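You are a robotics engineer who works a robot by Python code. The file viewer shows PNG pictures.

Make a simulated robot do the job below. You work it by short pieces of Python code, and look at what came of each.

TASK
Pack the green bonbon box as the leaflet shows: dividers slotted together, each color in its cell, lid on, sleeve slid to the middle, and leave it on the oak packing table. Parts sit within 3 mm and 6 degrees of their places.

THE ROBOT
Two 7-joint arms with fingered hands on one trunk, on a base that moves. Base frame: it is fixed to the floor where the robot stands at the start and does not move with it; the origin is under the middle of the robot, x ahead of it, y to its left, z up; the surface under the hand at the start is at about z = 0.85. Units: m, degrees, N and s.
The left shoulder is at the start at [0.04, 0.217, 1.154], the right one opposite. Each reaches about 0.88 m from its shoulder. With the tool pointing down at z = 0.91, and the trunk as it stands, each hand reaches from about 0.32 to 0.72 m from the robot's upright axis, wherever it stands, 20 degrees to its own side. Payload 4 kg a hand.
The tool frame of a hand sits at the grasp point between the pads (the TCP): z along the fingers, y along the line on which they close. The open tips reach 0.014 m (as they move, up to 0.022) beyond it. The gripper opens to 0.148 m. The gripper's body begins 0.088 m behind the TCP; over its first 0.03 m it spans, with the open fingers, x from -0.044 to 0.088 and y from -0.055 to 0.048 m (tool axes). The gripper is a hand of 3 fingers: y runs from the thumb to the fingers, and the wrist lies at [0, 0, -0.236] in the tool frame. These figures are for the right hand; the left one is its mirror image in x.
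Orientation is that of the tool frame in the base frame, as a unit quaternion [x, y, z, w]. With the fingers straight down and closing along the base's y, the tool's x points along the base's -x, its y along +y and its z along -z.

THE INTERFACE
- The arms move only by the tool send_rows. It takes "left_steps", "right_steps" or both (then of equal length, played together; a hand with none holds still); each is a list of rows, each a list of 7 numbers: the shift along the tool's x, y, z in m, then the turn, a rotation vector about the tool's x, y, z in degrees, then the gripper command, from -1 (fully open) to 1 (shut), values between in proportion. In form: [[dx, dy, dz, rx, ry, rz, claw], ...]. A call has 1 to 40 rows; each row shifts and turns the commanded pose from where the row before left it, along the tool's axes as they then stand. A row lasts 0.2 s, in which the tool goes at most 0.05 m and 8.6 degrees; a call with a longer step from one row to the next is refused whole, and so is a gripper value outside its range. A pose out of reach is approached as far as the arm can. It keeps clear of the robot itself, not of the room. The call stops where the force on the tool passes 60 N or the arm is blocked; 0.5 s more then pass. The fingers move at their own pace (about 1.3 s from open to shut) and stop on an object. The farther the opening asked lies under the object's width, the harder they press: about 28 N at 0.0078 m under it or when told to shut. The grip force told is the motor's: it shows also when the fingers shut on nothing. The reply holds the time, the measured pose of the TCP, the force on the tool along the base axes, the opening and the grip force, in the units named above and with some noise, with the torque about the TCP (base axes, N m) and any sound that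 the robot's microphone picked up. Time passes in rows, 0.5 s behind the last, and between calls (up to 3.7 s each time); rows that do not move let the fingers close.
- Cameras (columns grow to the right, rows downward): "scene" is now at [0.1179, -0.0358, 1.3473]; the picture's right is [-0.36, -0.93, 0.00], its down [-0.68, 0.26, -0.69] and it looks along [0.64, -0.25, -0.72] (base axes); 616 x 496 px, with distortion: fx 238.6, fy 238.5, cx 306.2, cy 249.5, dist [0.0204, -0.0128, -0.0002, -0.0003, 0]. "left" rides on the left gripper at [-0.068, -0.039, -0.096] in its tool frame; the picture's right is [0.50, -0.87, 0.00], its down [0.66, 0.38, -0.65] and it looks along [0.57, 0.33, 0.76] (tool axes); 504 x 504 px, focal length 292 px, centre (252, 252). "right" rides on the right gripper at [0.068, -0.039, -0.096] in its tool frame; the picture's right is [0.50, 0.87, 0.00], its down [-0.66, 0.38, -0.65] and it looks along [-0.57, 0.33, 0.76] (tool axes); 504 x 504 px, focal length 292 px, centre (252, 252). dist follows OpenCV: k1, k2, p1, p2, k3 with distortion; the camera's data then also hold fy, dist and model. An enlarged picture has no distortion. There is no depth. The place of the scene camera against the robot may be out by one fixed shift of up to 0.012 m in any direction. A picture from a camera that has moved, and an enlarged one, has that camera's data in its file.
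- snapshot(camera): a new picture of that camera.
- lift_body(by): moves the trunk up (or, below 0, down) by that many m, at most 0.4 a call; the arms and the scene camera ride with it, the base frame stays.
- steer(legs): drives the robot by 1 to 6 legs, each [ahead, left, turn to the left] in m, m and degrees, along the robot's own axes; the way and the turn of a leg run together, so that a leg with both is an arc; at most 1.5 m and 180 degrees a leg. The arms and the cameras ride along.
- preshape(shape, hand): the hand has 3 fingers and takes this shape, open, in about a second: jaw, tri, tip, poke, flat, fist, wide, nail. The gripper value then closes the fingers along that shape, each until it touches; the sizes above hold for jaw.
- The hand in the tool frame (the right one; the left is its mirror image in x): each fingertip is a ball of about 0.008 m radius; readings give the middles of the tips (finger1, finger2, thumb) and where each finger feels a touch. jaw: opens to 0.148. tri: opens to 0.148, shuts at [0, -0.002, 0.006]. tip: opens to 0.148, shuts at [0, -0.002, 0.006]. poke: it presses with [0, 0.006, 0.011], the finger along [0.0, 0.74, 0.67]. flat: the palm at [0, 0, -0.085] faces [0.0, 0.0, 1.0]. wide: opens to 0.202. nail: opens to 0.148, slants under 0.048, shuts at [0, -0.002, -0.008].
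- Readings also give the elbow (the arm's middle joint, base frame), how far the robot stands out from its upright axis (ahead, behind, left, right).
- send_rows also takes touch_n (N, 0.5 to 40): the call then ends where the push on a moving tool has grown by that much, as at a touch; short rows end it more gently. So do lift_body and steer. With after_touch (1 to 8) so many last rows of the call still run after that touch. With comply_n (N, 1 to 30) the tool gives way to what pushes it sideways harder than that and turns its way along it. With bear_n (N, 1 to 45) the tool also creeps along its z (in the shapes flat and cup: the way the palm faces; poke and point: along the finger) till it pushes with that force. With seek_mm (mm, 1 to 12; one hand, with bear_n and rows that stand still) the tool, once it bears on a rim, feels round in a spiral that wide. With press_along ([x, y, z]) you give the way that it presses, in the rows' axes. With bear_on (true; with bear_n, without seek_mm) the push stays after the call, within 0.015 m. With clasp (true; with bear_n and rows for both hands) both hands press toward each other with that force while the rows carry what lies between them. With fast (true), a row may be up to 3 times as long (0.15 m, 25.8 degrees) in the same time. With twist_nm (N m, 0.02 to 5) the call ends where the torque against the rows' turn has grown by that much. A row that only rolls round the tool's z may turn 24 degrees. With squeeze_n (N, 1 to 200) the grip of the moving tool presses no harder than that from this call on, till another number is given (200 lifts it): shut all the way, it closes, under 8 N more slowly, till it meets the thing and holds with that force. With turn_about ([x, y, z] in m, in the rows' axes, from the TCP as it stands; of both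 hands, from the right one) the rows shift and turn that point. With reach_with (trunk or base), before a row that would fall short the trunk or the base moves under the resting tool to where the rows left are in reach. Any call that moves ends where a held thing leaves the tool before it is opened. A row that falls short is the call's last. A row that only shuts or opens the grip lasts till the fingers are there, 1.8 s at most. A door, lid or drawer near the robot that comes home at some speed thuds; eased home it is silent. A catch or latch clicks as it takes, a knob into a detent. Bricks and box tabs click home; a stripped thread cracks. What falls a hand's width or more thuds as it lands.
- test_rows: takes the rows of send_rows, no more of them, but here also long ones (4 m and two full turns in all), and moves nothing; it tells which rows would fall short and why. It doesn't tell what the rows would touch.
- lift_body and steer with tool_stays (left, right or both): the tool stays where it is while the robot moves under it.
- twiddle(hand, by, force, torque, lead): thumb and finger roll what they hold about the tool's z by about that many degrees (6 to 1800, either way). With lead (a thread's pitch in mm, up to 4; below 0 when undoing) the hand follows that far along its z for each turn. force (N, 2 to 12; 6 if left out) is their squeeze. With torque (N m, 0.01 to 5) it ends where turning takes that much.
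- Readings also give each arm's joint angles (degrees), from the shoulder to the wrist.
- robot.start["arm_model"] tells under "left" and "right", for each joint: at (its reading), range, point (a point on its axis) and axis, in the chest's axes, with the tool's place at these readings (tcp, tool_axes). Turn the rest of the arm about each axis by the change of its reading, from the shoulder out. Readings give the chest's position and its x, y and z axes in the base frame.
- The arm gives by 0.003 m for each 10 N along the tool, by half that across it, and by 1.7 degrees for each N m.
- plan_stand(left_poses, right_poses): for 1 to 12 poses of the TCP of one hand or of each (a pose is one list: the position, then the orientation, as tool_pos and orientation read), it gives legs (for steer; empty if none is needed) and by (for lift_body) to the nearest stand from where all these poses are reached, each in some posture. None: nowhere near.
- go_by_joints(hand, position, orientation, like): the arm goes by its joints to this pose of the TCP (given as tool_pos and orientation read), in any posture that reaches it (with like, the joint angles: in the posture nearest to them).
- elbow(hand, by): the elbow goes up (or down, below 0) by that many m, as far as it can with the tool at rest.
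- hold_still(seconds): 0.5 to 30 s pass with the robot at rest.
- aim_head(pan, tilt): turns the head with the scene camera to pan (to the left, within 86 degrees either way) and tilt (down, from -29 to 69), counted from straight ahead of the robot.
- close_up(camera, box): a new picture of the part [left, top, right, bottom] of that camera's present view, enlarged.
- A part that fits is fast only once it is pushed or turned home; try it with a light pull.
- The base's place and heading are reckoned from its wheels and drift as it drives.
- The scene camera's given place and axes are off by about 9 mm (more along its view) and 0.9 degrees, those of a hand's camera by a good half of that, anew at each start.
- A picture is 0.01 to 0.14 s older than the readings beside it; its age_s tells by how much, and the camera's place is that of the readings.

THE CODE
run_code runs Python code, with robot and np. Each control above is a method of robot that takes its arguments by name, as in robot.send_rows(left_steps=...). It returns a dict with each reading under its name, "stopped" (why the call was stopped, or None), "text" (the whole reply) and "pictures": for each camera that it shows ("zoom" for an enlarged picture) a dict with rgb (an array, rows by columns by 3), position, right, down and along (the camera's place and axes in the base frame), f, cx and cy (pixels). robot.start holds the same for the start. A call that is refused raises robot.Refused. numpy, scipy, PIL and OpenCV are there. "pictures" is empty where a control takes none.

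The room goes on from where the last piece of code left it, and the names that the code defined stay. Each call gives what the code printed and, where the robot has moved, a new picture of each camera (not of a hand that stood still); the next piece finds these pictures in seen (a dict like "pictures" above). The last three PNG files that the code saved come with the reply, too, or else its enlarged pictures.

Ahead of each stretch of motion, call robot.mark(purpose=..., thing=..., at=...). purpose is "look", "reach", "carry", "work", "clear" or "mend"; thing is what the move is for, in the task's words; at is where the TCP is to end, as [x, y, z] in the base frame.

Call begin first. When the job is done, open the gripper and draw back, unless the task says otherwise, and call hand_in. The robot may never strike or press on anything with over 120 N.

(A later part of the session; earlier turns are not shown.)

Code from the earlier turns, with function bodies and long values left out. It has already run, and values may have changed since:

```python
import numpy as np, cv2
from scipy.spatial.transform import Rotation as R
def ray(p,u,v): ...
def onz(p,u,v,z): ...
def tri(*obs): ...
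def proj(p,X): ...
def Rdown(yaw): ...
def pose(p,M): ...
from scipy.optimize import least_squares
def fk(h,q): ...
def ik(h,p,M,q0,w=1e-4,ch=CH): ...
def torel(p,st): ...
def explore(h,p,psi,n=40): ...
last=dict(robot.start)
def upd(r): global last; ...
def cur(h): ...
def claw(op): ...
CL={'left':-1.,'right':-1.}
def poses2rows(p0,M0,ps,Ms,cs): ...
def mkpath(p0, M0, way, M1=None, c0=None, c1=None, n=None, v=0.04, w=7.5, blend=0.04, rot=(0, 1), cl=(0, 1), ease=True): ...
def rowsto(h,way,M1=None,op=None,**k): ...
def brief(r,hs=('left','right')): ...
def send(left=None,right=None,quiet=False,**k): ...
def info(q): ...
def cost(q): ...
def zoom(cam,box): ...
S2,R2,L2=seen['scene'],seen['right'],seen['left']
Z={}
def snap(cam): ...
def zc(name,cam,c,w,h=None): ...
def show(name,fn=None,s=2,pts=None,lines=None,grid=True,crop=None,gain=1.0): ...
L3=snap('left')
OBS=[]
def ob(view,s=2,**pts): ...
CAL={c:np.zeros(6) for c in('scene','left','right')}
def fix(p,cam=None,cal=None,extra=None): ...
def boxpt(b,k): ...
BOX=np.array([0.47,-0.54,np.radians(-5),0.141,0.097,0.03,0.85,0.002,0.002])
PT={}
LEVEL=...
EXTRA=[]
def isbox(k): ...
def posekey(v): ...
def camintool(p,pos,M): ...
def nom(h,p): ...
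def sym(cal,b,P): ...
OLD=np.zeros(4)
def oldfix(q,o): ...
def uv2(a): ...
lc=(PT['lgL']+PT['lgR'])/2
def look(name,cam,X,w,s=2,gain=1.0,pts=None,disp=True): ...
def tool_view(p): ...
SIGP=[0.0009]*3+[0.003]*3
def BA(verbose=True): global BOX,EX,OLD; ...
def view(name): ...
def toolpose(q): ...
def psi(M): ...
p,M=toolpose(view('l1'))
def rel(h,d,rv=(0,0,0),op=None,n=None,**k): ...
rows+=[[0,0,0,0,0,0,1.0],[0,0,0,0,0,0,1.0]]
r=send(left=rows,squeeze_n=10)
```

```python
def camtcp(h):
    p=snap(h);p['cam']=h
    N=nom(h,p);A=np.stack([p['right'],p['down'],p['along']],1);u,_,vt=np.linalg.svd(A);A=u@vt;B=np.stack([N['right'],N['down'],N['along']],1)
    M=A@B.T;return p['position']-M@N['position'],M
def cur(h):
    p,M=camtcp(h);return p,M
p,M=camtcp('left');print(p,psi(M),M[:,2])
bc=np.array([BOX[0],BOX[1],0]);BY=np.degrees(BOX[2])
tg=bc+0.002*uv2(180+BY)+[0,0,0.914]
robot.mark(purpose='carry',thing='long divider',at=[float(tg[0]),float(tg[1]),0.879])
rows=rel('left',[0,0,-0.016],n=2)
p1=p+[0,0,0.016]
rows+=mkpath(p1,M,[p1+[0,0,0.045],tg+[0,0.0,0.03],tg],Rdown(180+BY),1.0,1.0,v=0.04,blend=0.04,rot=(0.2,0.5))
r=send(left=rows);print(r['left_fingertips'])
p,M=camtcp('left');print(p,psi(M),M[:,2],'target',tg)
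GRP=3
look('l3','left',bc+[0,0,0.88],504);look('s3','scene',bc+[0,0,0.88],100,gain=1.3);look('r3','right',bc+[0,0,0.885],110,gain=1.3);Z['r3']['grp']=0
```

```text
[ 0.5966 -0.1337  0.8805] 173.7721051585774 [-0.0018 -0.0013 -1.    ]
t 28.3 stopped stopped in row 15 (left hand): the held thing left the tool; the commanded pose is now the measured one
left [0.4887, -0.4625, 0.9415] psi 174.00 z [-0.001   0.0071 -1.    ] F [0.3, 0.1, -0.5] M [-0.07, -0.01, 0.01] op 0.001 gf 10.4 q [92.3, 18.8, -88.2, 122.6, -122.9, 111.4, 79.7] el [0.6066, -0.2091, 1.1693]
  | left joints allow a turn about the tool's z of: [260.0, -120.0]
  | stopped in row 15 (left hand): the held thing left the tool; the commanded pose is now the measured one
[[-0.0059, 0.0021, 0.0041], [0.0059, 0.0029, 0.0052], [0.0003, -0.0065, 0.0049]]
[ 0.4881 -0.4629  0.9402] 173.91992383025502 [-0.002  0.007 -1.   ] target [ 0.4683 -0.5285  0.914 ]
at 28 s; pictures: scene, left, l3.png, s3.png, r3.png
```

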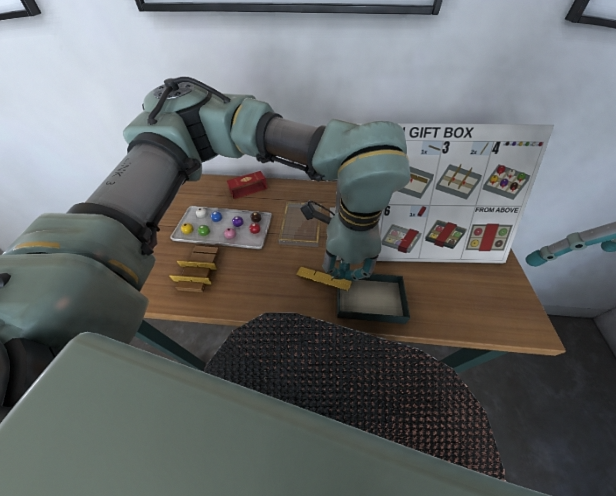

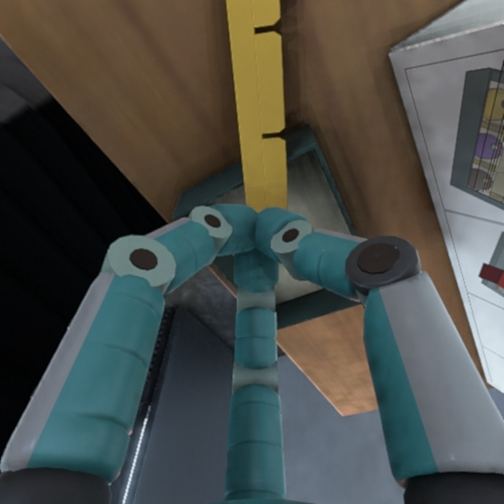

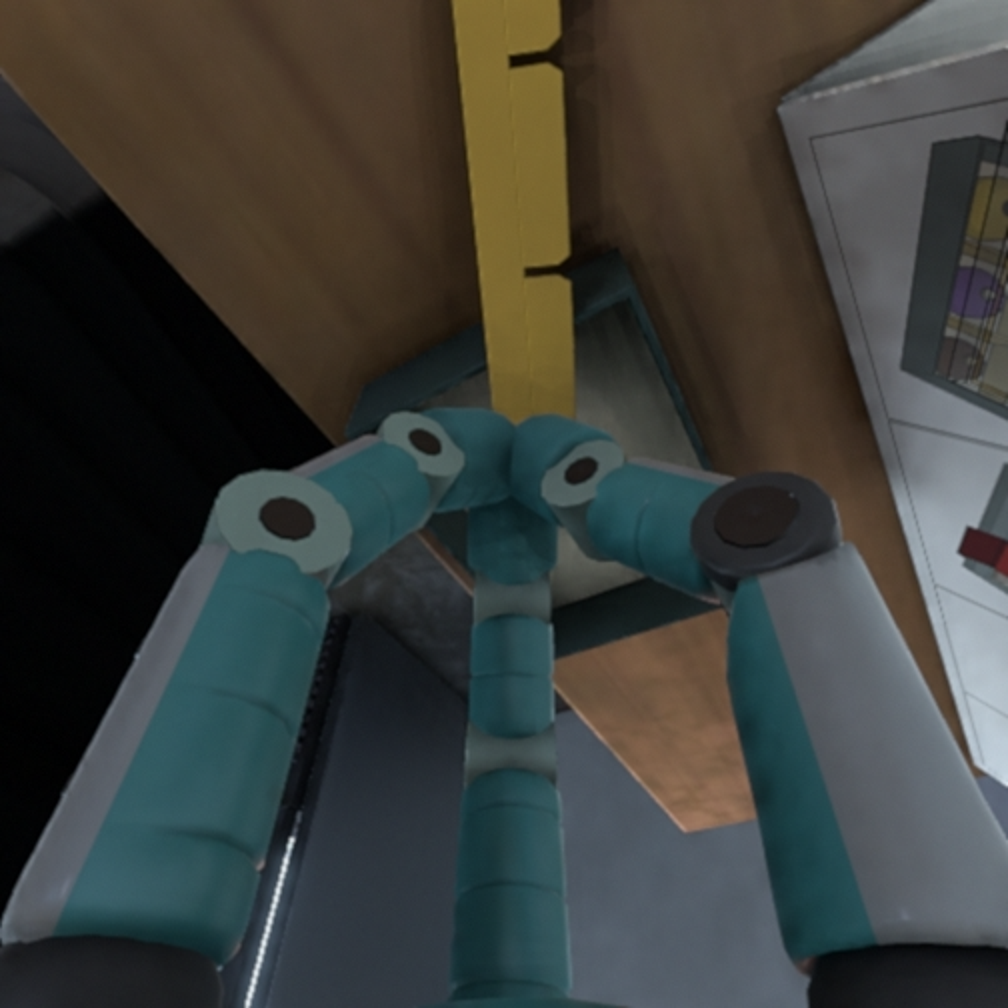

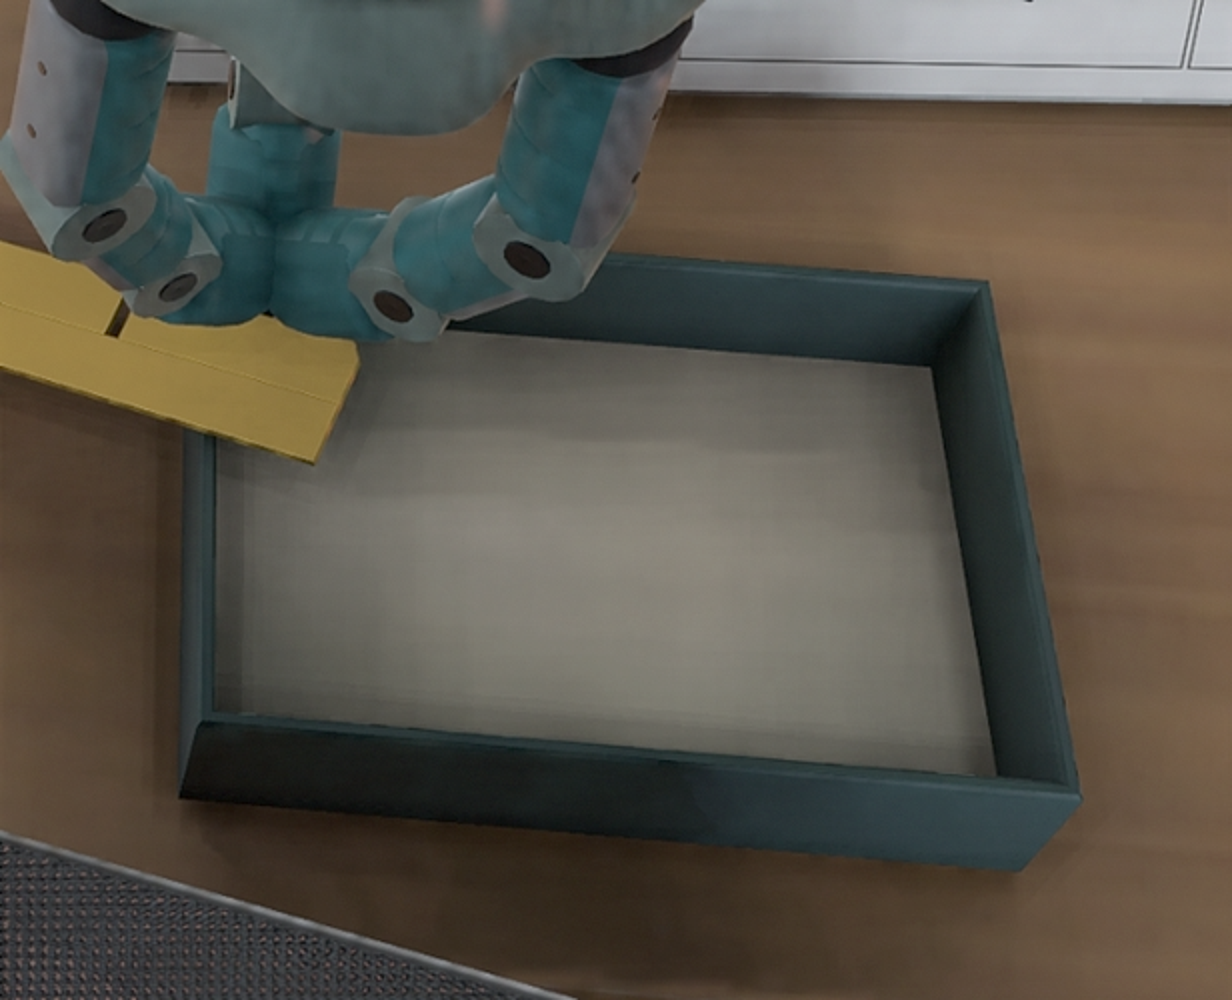

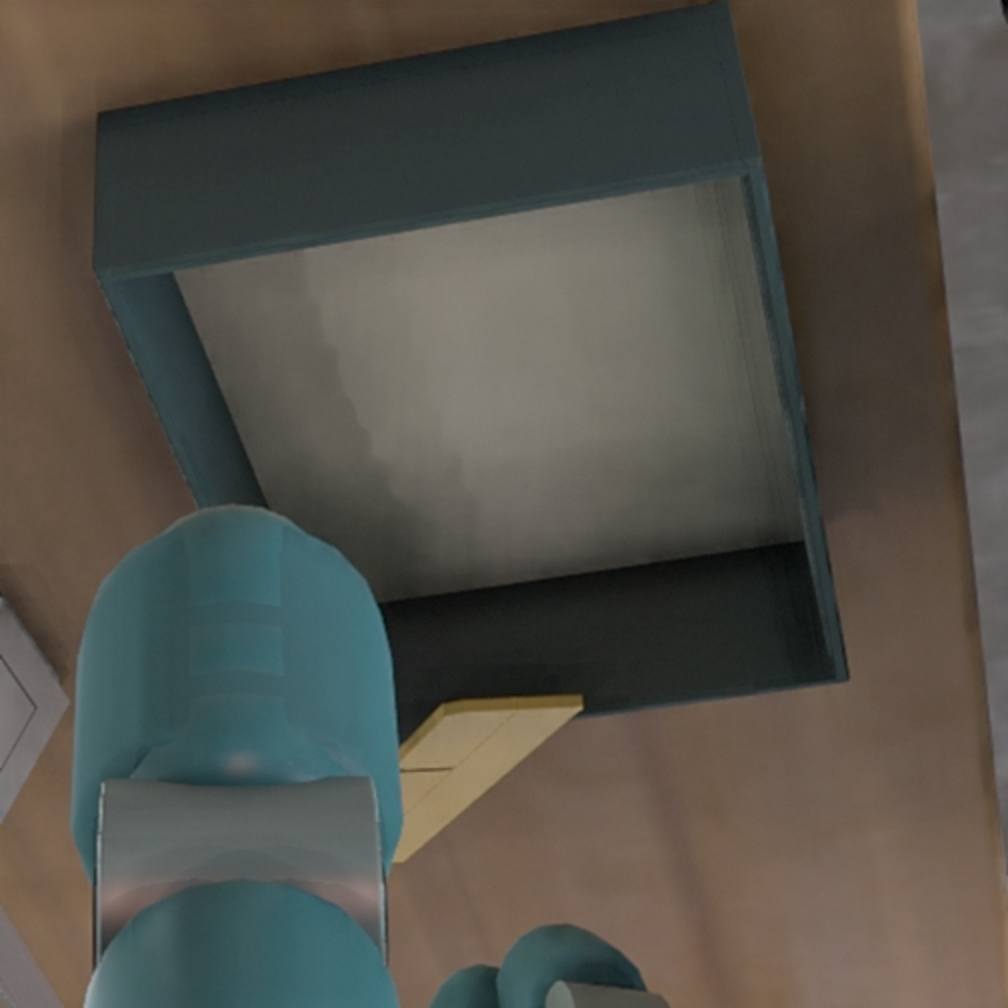

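```python
look('s3b','scene',[0.50,-0.42,0.87],90,gain=1.2)
zc('l3b','left',(270,130),260);Z['l3b']['grp']=3;show('l3b',gain=1.5)
look('s3c','scene',[0.58,-0.135,0.87],90)
Z['s3']['grp']=Z['s3b']['grp']=Z['s3c']['grp']=3
print(Z['s3b']['position'],Z['s3b']['along'])
print((proj(fix(Z['s3c']),[PT[k] for k in('s1L','s1R','s2L','s2R','rFL','rFR','rNL','pink')])*2).round(0))
```

```text
[ 0.2506 -0.3866  1.3407] [ 0.6125 -0.0018 -0.7904]
[[285. 544.]
 [797. 582.]
 [181. 744.]
 [716. 786.]
 [535. 339.]
 [847. 362.]
 [266. 907.]
 [990. 113.]]
at 28 s; pictures: s3b.png, l3b.png, s3c.png
```

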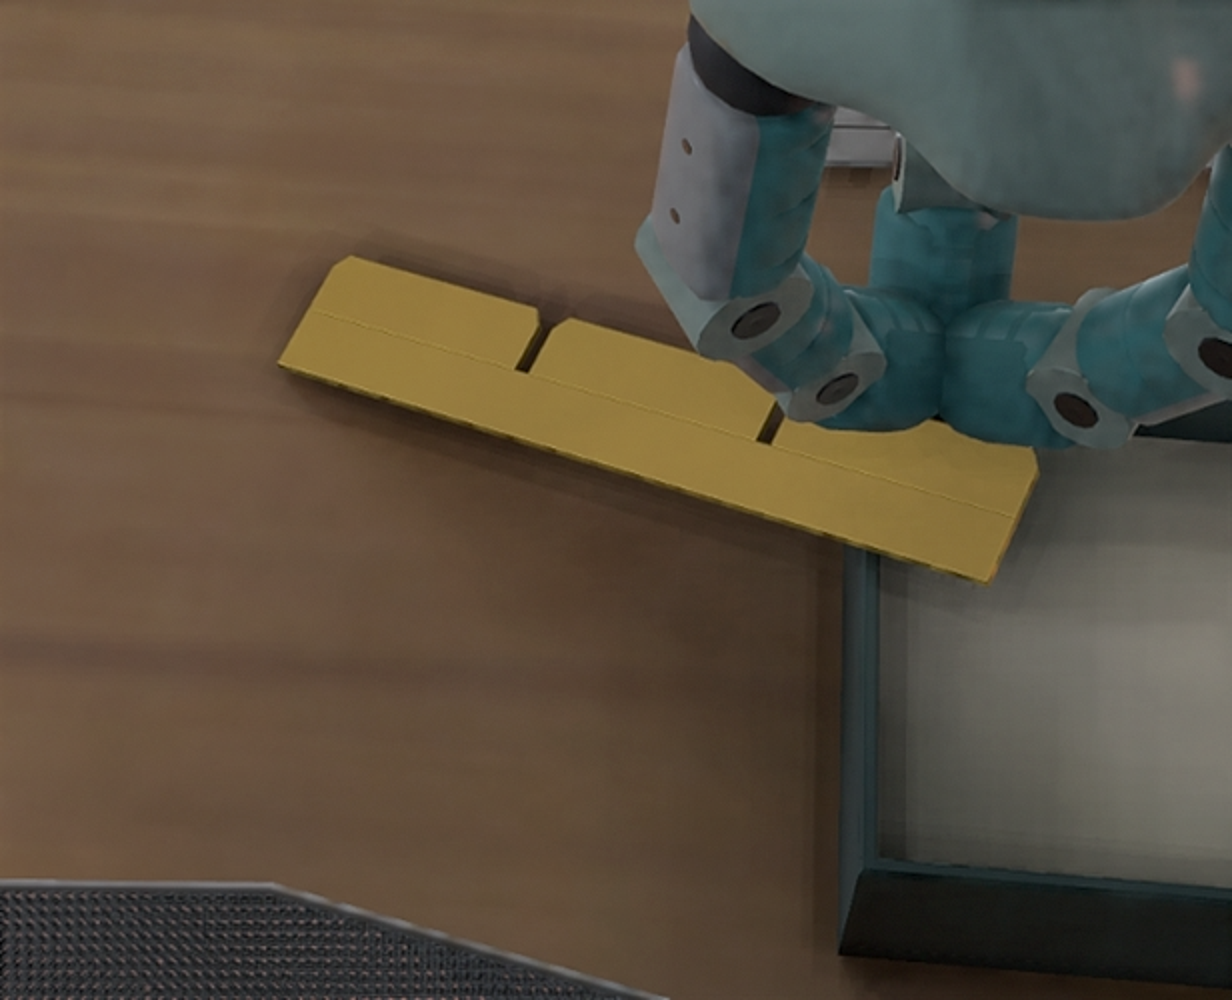

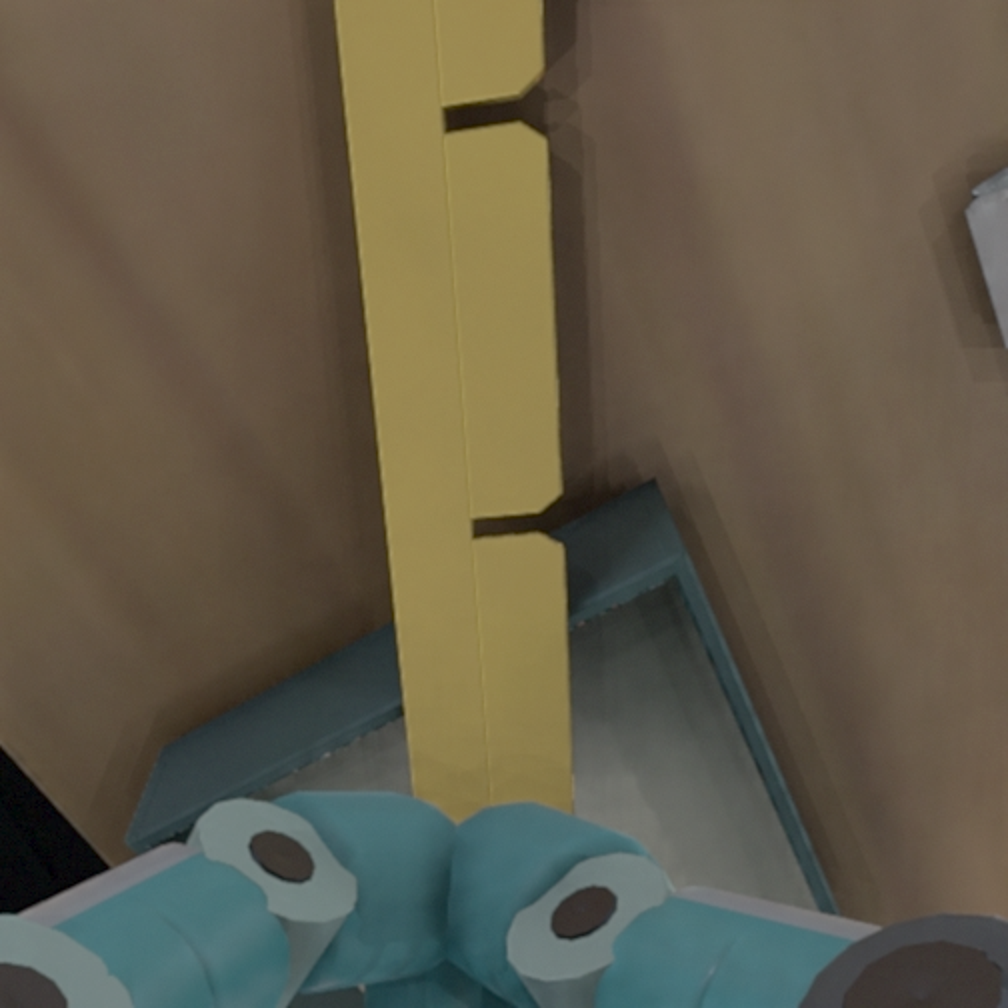

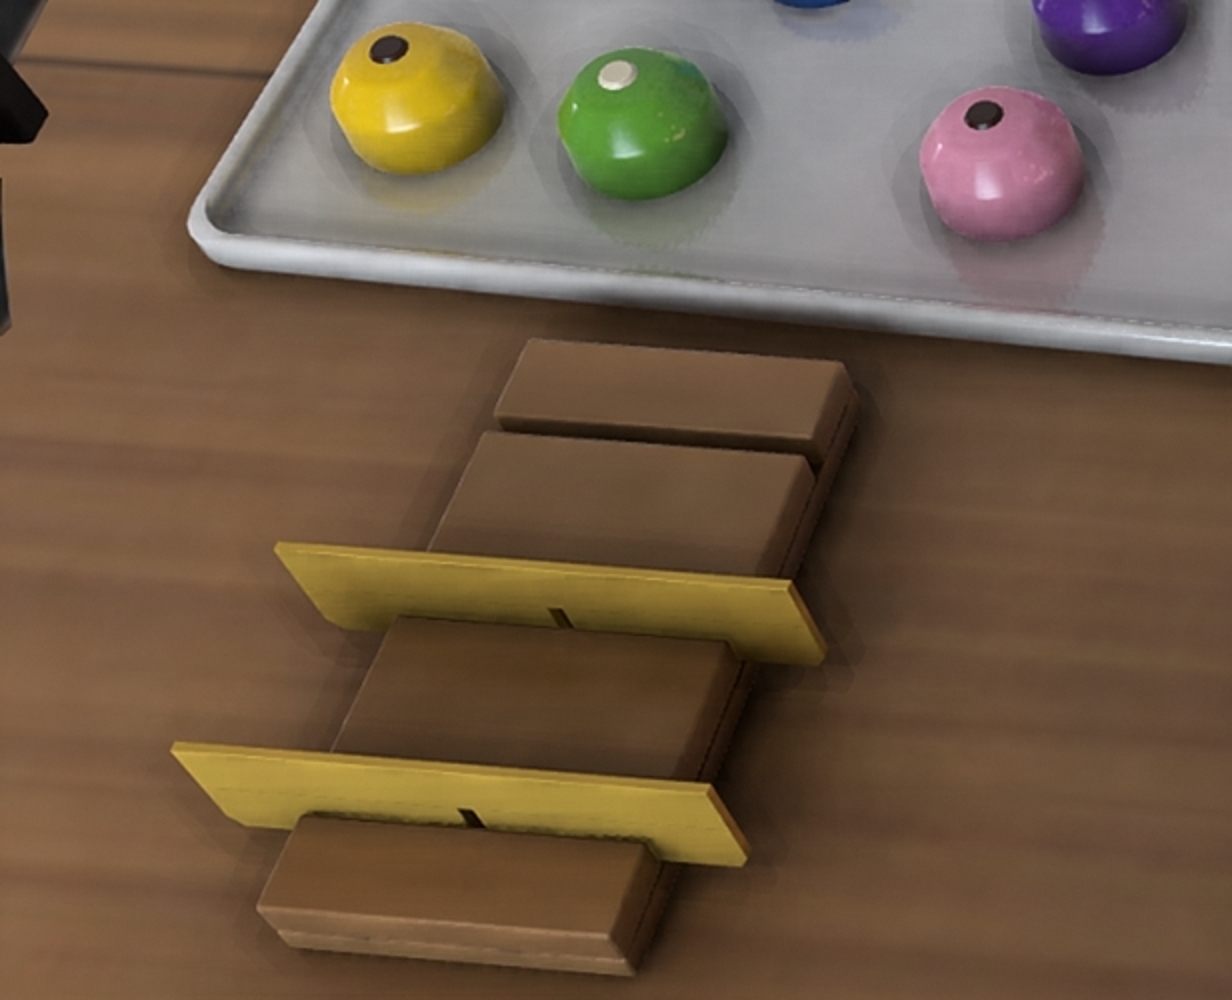

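```python
Z['r3']['grp']=3
ob('s3c',s1L=(277,545),s1R=(789,582),s2L=(173,745),s2R=(709,786),rFL=(530,340),rFR=(841,362),rNL=(259,908),pink=(983,114),green=(616,74),yellow=(388,48))
ob('s3',bTFR=(989,282),bTNR=(1081,798),bBNR=(1021,871),bBNL=(179,798),bTNL=(199,722),bIFR=(931,367),pBH=(316,462))
ob('s3b',bTNL=(859,872),bBNL=(839,954),pS1a=(516,369),pS1b=(528,373),pS2a=(757,440),pS2b=(770,443),pBH=(991,580),pC1a=(536,308),pC1b=(571,319))
ob('l3b',bBFL=(656,479),bTFL=(689,563),bBNL=(163,747),bTNL=(125,845),leafBL=(966,210),pS1a=(443,108),pS1b=(445,133),pS2a=(472,520),pS2b=(473,537),pC1a=(543,74),pC1b=(547,137))
ob('r3',bBFR=(99,113),bBNR=(727,3),bTFR=(93,270),bTNR=(762,158),bTNL=(849,680),leafBL=(69,700),pBH=(583,708))
BA()
for k in PT:
    if k[0]=='p' and k[1].isupper(): print(k,PT[k])
p,M=toolpose(view('l3b'));print('tool',p,psi(M),M[:,2])
S1m=(PT['pS1a']+PT['pS1b'])/2;S2m=(PT['pS2a']+PT['pS2b'])/2
eL=(S2m-S1m)/np.linalg.norm(S2m-S1m);print('slot spacing',np.linalg.norm(S2m-S1m),'slot width',np.linalg.norm(PT['pS1a']-PT['pS1b']),np.linalg.norm(PT['pS2a']-PT['pS2b']),'mouth',np.linalg.norm(PT['pC1a']-PT['pC1b']),eL)
Cm=(PT['pC1a']+PT['pC1b'])/2;eA=Cm-S1m;print('slot depth',np.linalg.norm(eA));eA-=eL*(eA@eL);eA/=np.linalg.norm(eA);eN=np.cross(eL,eA);print(eA,eN)
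pc=(S1m+S2m)/2
def onplane(q,u,v,p0,n):
    o,d=ray(q,u/2,v/2);return o+d*((p0-o)@n)/(d@n)
B3=np.stack([eL,eA,eN])
for nm,uv in dict(BL=(278,363),BH=(991,580),TL1=(352,256),TL2=(336,267),TH1=(1031,450),TH2=(1039,471)).items():
    X=onplane(view('s3b'),*uv,pc,eN);print(nm,X,B3@(X-pc))
# finger link shapes at opening 0.058
q=tool_view(dict(L3,cam='left'))
for nm,d,lat,uvs in (('finger1',np.array([-0.866,0.5,0]),np.array([-0.5,-0.866,0]),[(129,188),(47,242)]),('thumb',np.array([0,-1.,0]),np.array([-1.,0,0]),[(367,205),(476,241)])):
    for u,v in uvs:
        o,dd=ray(q,u,v);X=o+dd*(0.008-o@lat)/(dd@lat);print(nm,'r %.4f z %.4f'%(X@d,X[2]))
q=tool_view(Z['l2'])
for nm,d,lat,uvs in (('finger1',np.array([-0.866,0.5,0]),np.array([-0.5,-0.866,0]),[(328,449),(119,565)]),('thumb',np.array([0,-1.,0]),np.array([-1.,0,0]),[(598,482),(866,556)])):
    for u,v in uvs:
        o,dd=ray(q,u/2,v/2);X=o+dd*(0.008-o@lat)/(dd@lat);print('shut',nm,'r %.4f z %.4f'%(X@d,X[2]))
```

```text
scene mm [ -2.6  12.8 -10.7] deg [0.07 0.45 0.59] sd [1.8 1.8 2. ]
left mm [-1.1 -0.1 -1.9] deg [-0.09 -0.23 -0.39] sd [0.6 1.8 1.8]
right mm [-2.1 -1.   2.9] deg [-0.36  0.39  0.36] sd [0.8 1.7 1.9]
box [ 0.4702 -0.5286 -0.1106  0.1415  0.0975  0.0313  0.8519  0.0024  0.004 ] yaw -6.336801010810715 sd [0.8 1.1 2.  0.4 0.3 0.2 2.  0.3 0.4] old [-0.0077  0.0085 -0.0013 -0.    ]
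rms 0.7135408835040805 [('l_old0', 's2L', [3.6, 0.1]), ('l_old0', 'rNL', [-3.0, -0.1]), ('l3b', 'bTFL', [-1.8, -5.4])]
pBH [ 0.4723 -0.4763  0.892 ]
pC1a [ 0.5385 -0.41    0.8686]
pC1b [ 0.5357 -0.4154  0.8692]
pS1a [ 0.5271 -0.4059  0.8673]
pS1b [ 0.526  -0.408   0.8678]
pS2a [ 0.5049 -0.444   0.8801]
pS2b [ 0.5039 -0.4458  0.8808]
tool [ 0.4878 -0.463   0.9401] 174.00945330624782 [-0.0034  0.0059 -1.    ]
slot spacing 0.045790263222092065 slot width 0.0024238127466453866 0.002224390272217623 mouth 0.006080666209159334 [-0.4834 -0.8287  0.2821]
slot depth 0.012097604324336484
[ 0.8744 -0.4723  0.111 ] [0.0413 0.3003 0.9529]
BL [ 0.5374 -0.3651  0.8539] [-0.0667 -0.0118 -0.    ]
BH [ 0.4727 -0.4764  0.8918] [ 0.0675 -0.0116 -0.    ]
TL1 [ 0.5574 -0.3782  0.8572] [-0.0646  0.0123  0.    ]
TL2 [ 0.5557 -0.3753  0.8563] [-0.0663  0.0093  0.    ]
TH1 [ 0.4944 -0.4852  0.8936] [0.0649 0.0117 0.    ]
TH2 [ 0.4904 -0.4858  0.894 ] [ 0.0674  0.0086 -0.    ]
finger1 r 0.0524 z -0.0128
finger1 r 0.0605 z -0.0456
thumb r 0.0453 z -0.0165
thumb r 0.0619 z -0.0451
shut finger1 r 0.0247 z -0.0114
shut finger1 r 0.0407 z -0.0404
shut thumb r 0.0208 z -0.0148
shut thumb r 0.0430 z -0.0399
at 28 s; pictures: none, as the robot has not moved
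```

```python
PC=pc.copy();EL,EA,EN=eL.copy(),eA.copy(),eN.copy()
robot.mark(purpose='mend',thing='long divider',at=[0.505,-0.428,0.875])
r=upd(robot.preshape(shape='nail',hand='left'));CL['left']=-1.0;brief(r,['left']);print(r['left_fingertips'])
def handR(al,eL=EL,eA=EA,eN=EN):
    a=np.radians(al);z=-eN*np.cos(a)-eA*np.sin(a);y=-eA*np.cos(a)+eN*np.sin(a);return np.stack([np.cross(y,z),y,z],1)
M1=handR(10);hov=PC+0.008*EL-0.008*EA+0.04*EN;print(hov,M1)
rows=rowsto('left',[hov],M1,op=0.046,v=0.02,w=5,cl=(0,0.7));print(len(rows))
print(robot.test_rows(left_steps=rows)['text'])
```

```text
t 29.2 stopped None
left [0.4891, -0.464, 0.9403] psi 173.76 z [-0.0024  0.0086 -1.    ] F [0.4, -0.1, -0.3] M [0.01, -0.02, 0.02] op 0.1392 gf 0.1 q [92.4, 18.7, -88.2, 122.4, -122.9, 111.5, 79.6] el [0.6066, -0.2091, 1.1693]
[[-0.0661, 0.0381, 0.0092], [0.0658, 0.0375, 0.0076], [0.0, -0.0788, 0.0076]]
[ 0.5063 -0.4167  0.9135] [[-0.4834 -0.854  -0.1925]
 [-0.8287  0.5173 -0.2138]
 [ 0.2821  0.0562 -0.9577]]
8
every row is in reach
left fingertips at the last pose, as now bent (base frame): [[0.505, -0.341, 0.888], [0.439, -0.454, 0.928], [0.574, -0.459, 0.902]]
at 29 s; pictures: scene, left
```

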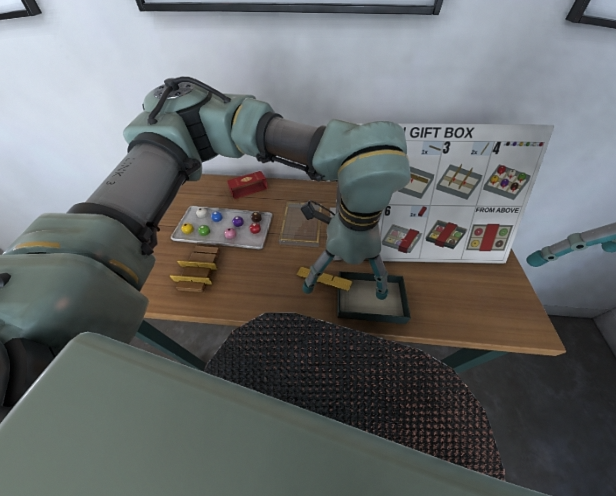

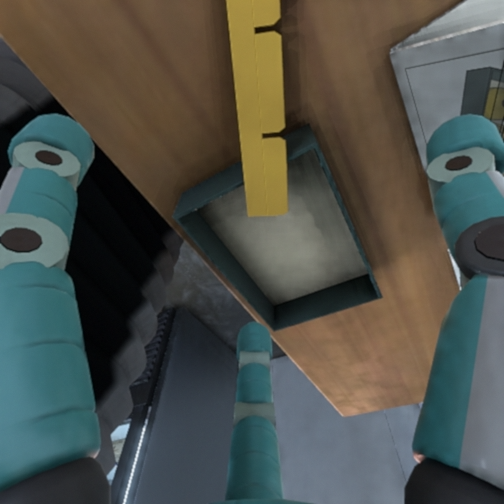

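```python
r=send(left=rows,squeeze_n=3);print(r['left_fingertips'])
p,M=camtcp('left');print(p,hov,R.from_matrix(M1.T@M).as_rotvec(degrees=True))
GRP=4
look('l4','left',PC,504,gain=1.3);look('s4','scene',PC+[0,0,0.02],100,gain=1.3);look('r4','right',PC+[0,0,0.03],110,gain=1.3)
```

```text
t 32.4 stopped None
left [0.5056, -0.4176, 0.9132] psi 149.06 z [-0.1892 -0.2153 -0.958 ] F [0.1, -0.1, 0.0] M [0.0, 0.03, -0.04] op 0.047 gf 0.1 q [83.4, 37.9, -84.8, 126.1, -115.0, 94.3, 46.7] el [0.5955, -0.0871, 1.123]
  | left joints allow a turn about the tool's z of: [220.0, -160.0]
[[-0.0259, 0.0159, -0.0082], [0.0261, 0.0152, -0.0079], [0.0001, -0.0307, -0.0079]]
[ 0.5051 -0.4165  0.9125] [ 0.5063 -0.4167  0.9135] [ 0.2815 -0.0751 -0.121 ]
at 32 s; pictures: scene, left, l4.png, s4.png, r4.png
```

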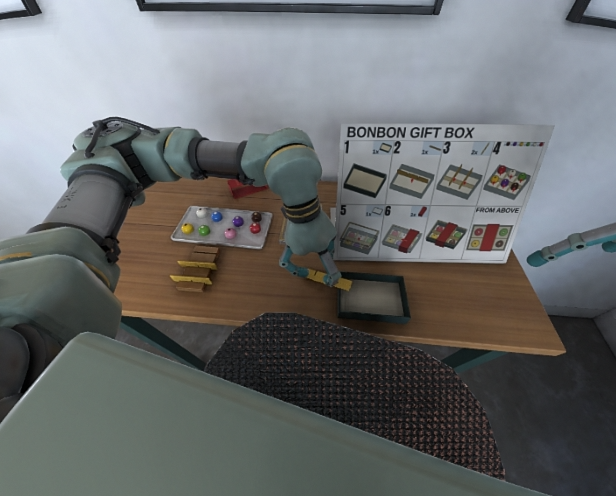

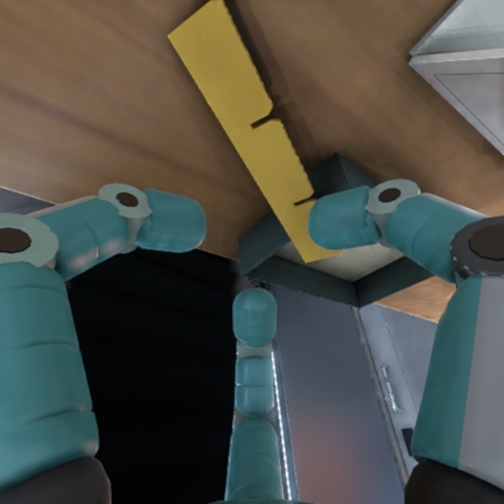

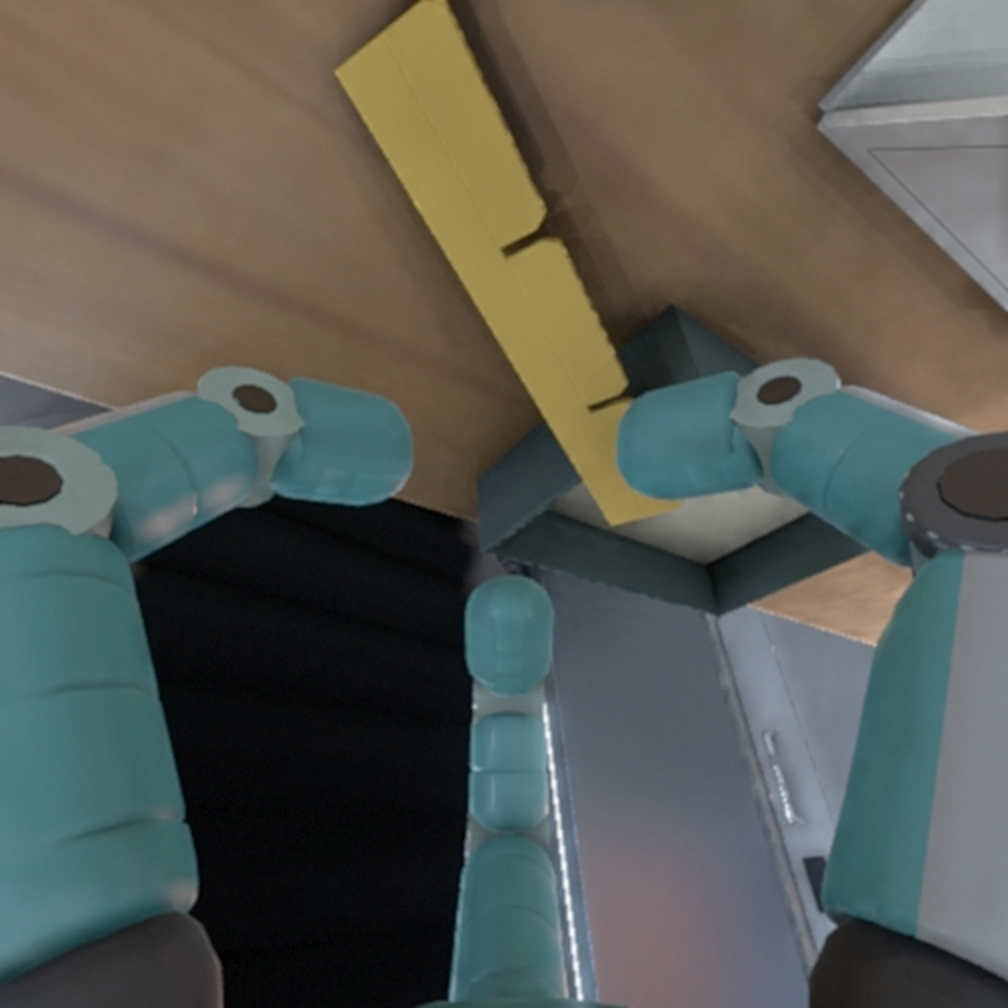

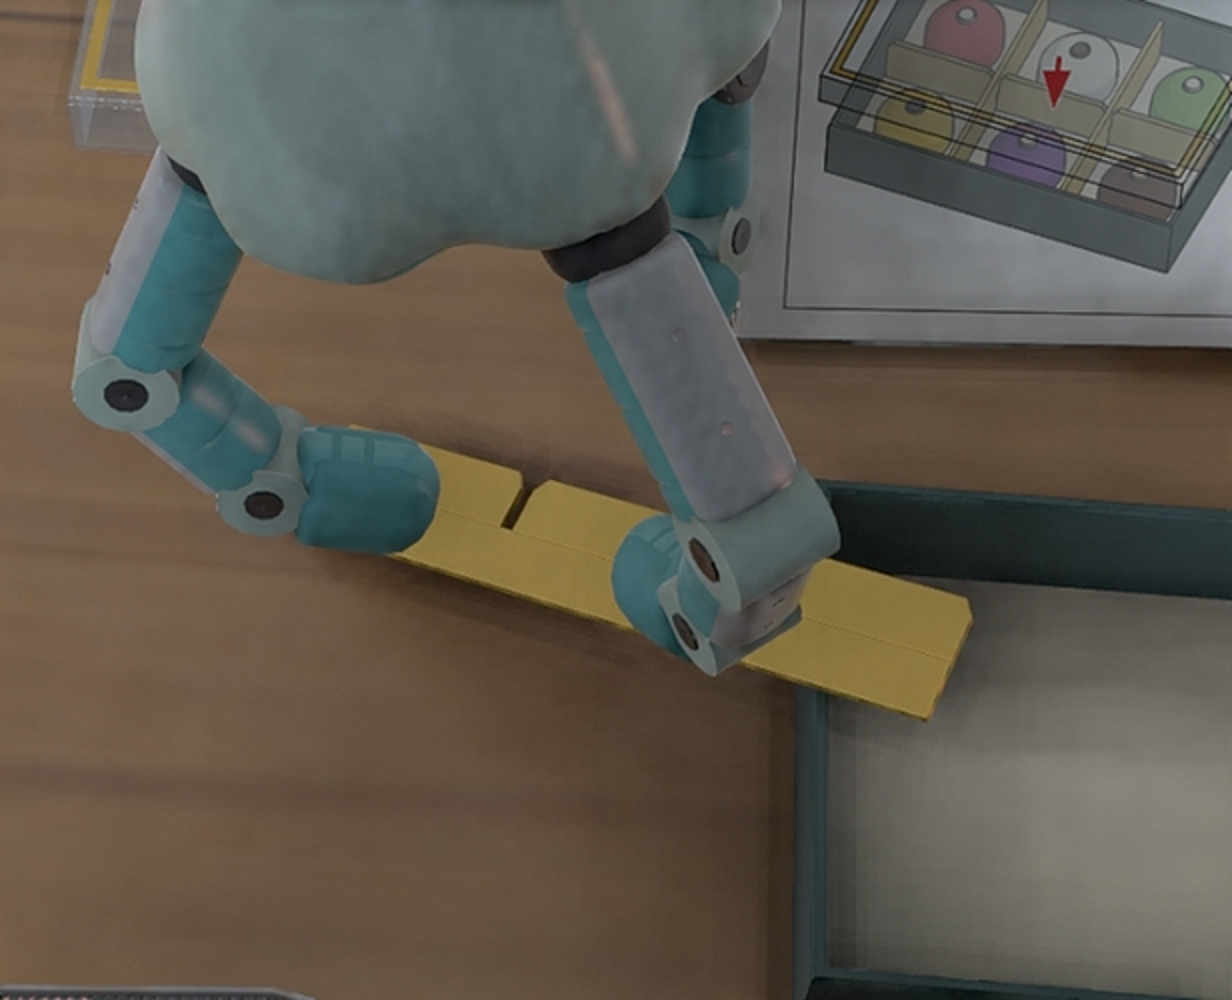

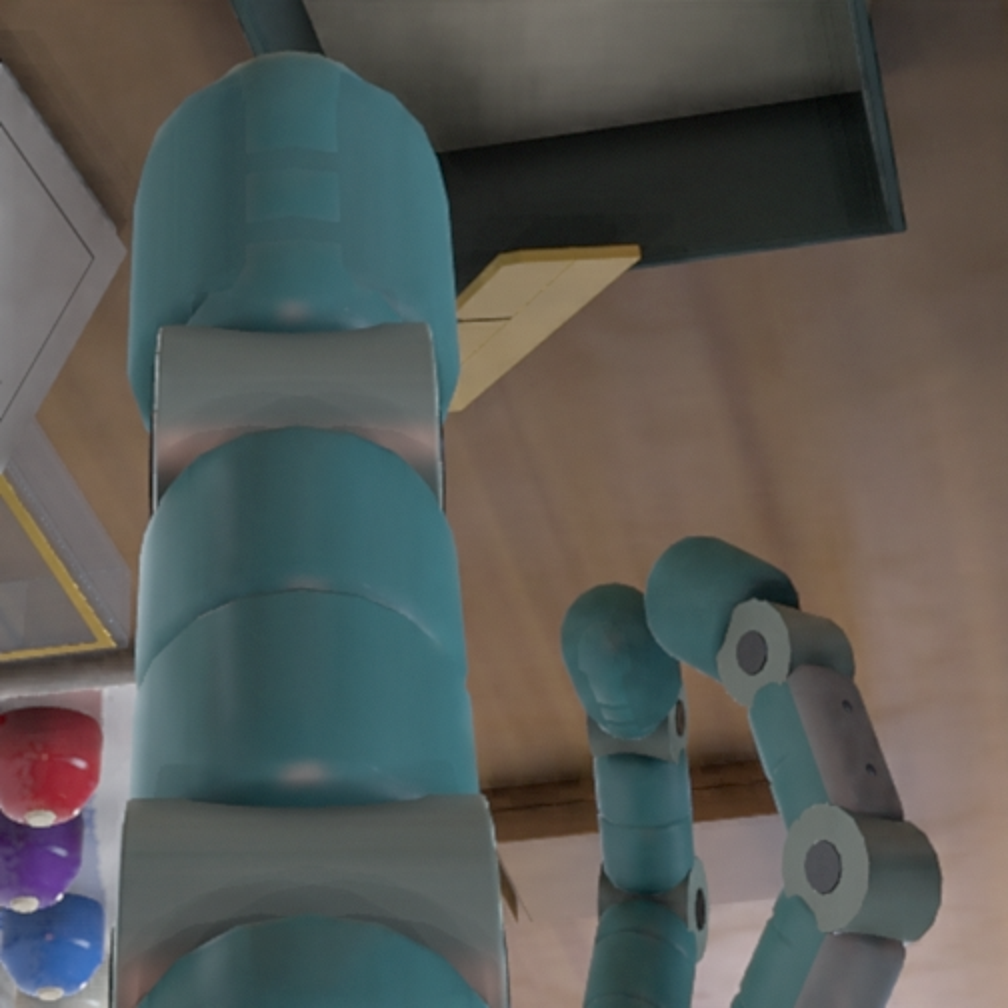

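```python
OBS[:]=[o for o in OBS if not(o[0]=='l3b' and o[1]=='bTFL')]
ob('s3b',pBL=(278,363));Z['l4']['sig']=0.6
ob('l4',pBL=(335,72),pBH=(611,526),pS1a=(502,248),pS1b=(506,256),pS2a=(589,406),pS2b=(591,411),bBFL=(675,306),bBNL=(477,482),bTNL=(481,550),bTNR=(718,615),leafBL=(818,124),pC1a=(547,212),pC1b=(559,238))
BA()
q=tool_view(Z['l4'])
for nm,d,lat,uvs in (('finger1',np.array([-0.866,0.5,0]),np.array([-0.5,-0.866,0]),[(255,398),(18,481)]),('thumb',np.array([0,-1.,0]),np.array([-1.,0,0]),[(780,390),(1003,483)])):
    for u,v in uvs:
        o,dd=ray(q,u/2,v/2);X=o+dd*(0.008-o@lat)/(dd@lat);print(nm,'r %.4f z %.4f'%(X@d,X[2]))
print((proj(q,np.array(last['left_fingertips']))*2).round(0))
p,M=toolpose(view('l4'));print(p,R.from_matrix(M1.T@M).as_rotvec(degrees=True))
for k in PT:
    if k[0]=='p' and k[1].isupper(): print(k,PT[k],M.T@(PT[k]-p))
```

```text
scene mm [-2.4 13.8 -9.3] deg [0.1  0.44 0.58] sd [1.6 1.7 1.7]
left mm [-1.1 -0.3 -0.7] deg [-0.05 -0.22 -0.41] sd [0.6 1.6 1.6]
right mm [-2.  -1.6  4. ] deg [-0.34  0.37  0.35] sd [0.7 1.6 1.8]
box [ 0.4704 -0.5286 -0.1103  0.1414  0.0975  0.0311  0.8508  0.0024  0.0039] yaw -6.317126373657878 sd [0.8 0.9 1.9 0.4 0.3 0.2 1.9 0.3 0.4] old [-0.0076  0.0081 -0.0012 -0.    ]
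rms 0.658668469436901 [('l_old0', 's2L', [3.7, 0.1]), ('l_old0', 'rNL', [-3.0, -0.1])]
finger1 r 0.0506 z -0.0180
finger1 r 0.0659 z -0.0481
thumb r 0.0522 z -0.0160
thumb r 0.0651 z -0.0469
[[369. 454.]
 [510. 608.]
 [656. 452.]]
[ 0.5044 -0.4172  0.9128] [ 0.2908  0.0116 -0.2142]
pBH [ 0.4725 -0.4762  0.8907] [ 0.0582 -0.0041  0.0399]
pC1a [ 0.5389 -0.4102  0.8666] [-0.0354 -0.0284  0.0362]
pC1b [ 0.5359 -0.4155  0.8677] [-0.0293 -0.0285  0.0369]
pS1a [ 0.5273 -0.406   0.866 ] [-0.0335 -0.0164  0.038 ]
pS1b [ 0.5262 -0.408   0.8663] [-0.0312 -0.0164  0.0385]
pS2a [ 0.5051 -0.4441  0.8791] [ 0.0125 -0.0162  0.038 ]
pS2b [ 0.504  -0.4459  0.8795] [ 0.0147 -0.0162  0.0381]
pBL [ 0.5374 -0.3651  0.8528] [-0.076  -0.0047  0.0399]
at 32 s; pictures: none, as the robot has not moved
```

```python
eAt=np.array([0,-0.989,-0.146]);eNt=np.array([0,0.146,-0.989]);P0t=np.array([-0.002,-0.0047,0.0419]);TH=np.array([0,-0.0307,-0.0079])
def Tab(a,b): return P0t+a*eAt+b*eNt-TH
def arc(th):
    t=np.radians(th);s=0.023-0.0065*t;rho=0.0075;return s*np.cos(t)+rho*np.sin(t),s*np.sin(t)-rho*np.cos(t)
ab=[(0.0345,0.035),(0.0355,0.020),(0.0355,0.009),(0.0355,0.001),(0.0348,-0.004),(0.0325,-0.008),(0.0285,-0.0103),(0.0232,-0.0105),(0.023,-0.0105)]+[arc(t) for t in (0,8,16,24,32,38,44,50)]
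ps=[Tab(*x) for x in ab]
rows=poses2rows(np.zeros(3),np.eye(3),ps,[np.eye(3)]*len(ps),[CL['left']]*len(ps))
r=send(left=rows,touch_n=4);print(r['left_fingertips'])
GRP=5
look('l5','left',PC,504,gain=1.3);look('s5','scene',PC+[0,0,0.01],90,gain=1.3);look('r5','right',PC+[0,0,0.01],90,gain=1.3)
```

```text
t 37.3 stopped None
left [0.4891, -0.4179, 0.8759] psi 149.06 z [-0.1892 -0.2153 -0.958 ] F [-0.6, 0.9, 0.2] M [0.0, 0.03, 0.01] op 0.047 gf 0.0 q [78.6, 37.3, -87.3, 128.1, -120.7, 91.7, 50.2] el [0.5927, -0.0915, 1.0969]
  | left joints allow a turn about the tool's z of: [230.0, -160.0]
[[-0.0259, 0.0159, -0.0082], [0.0269, 0.0153, -0.008], [0.0001, -0.0307, -0.0079]]
at 37 s; pictures: scene, left, l5.png, s5.png, r5.png
```

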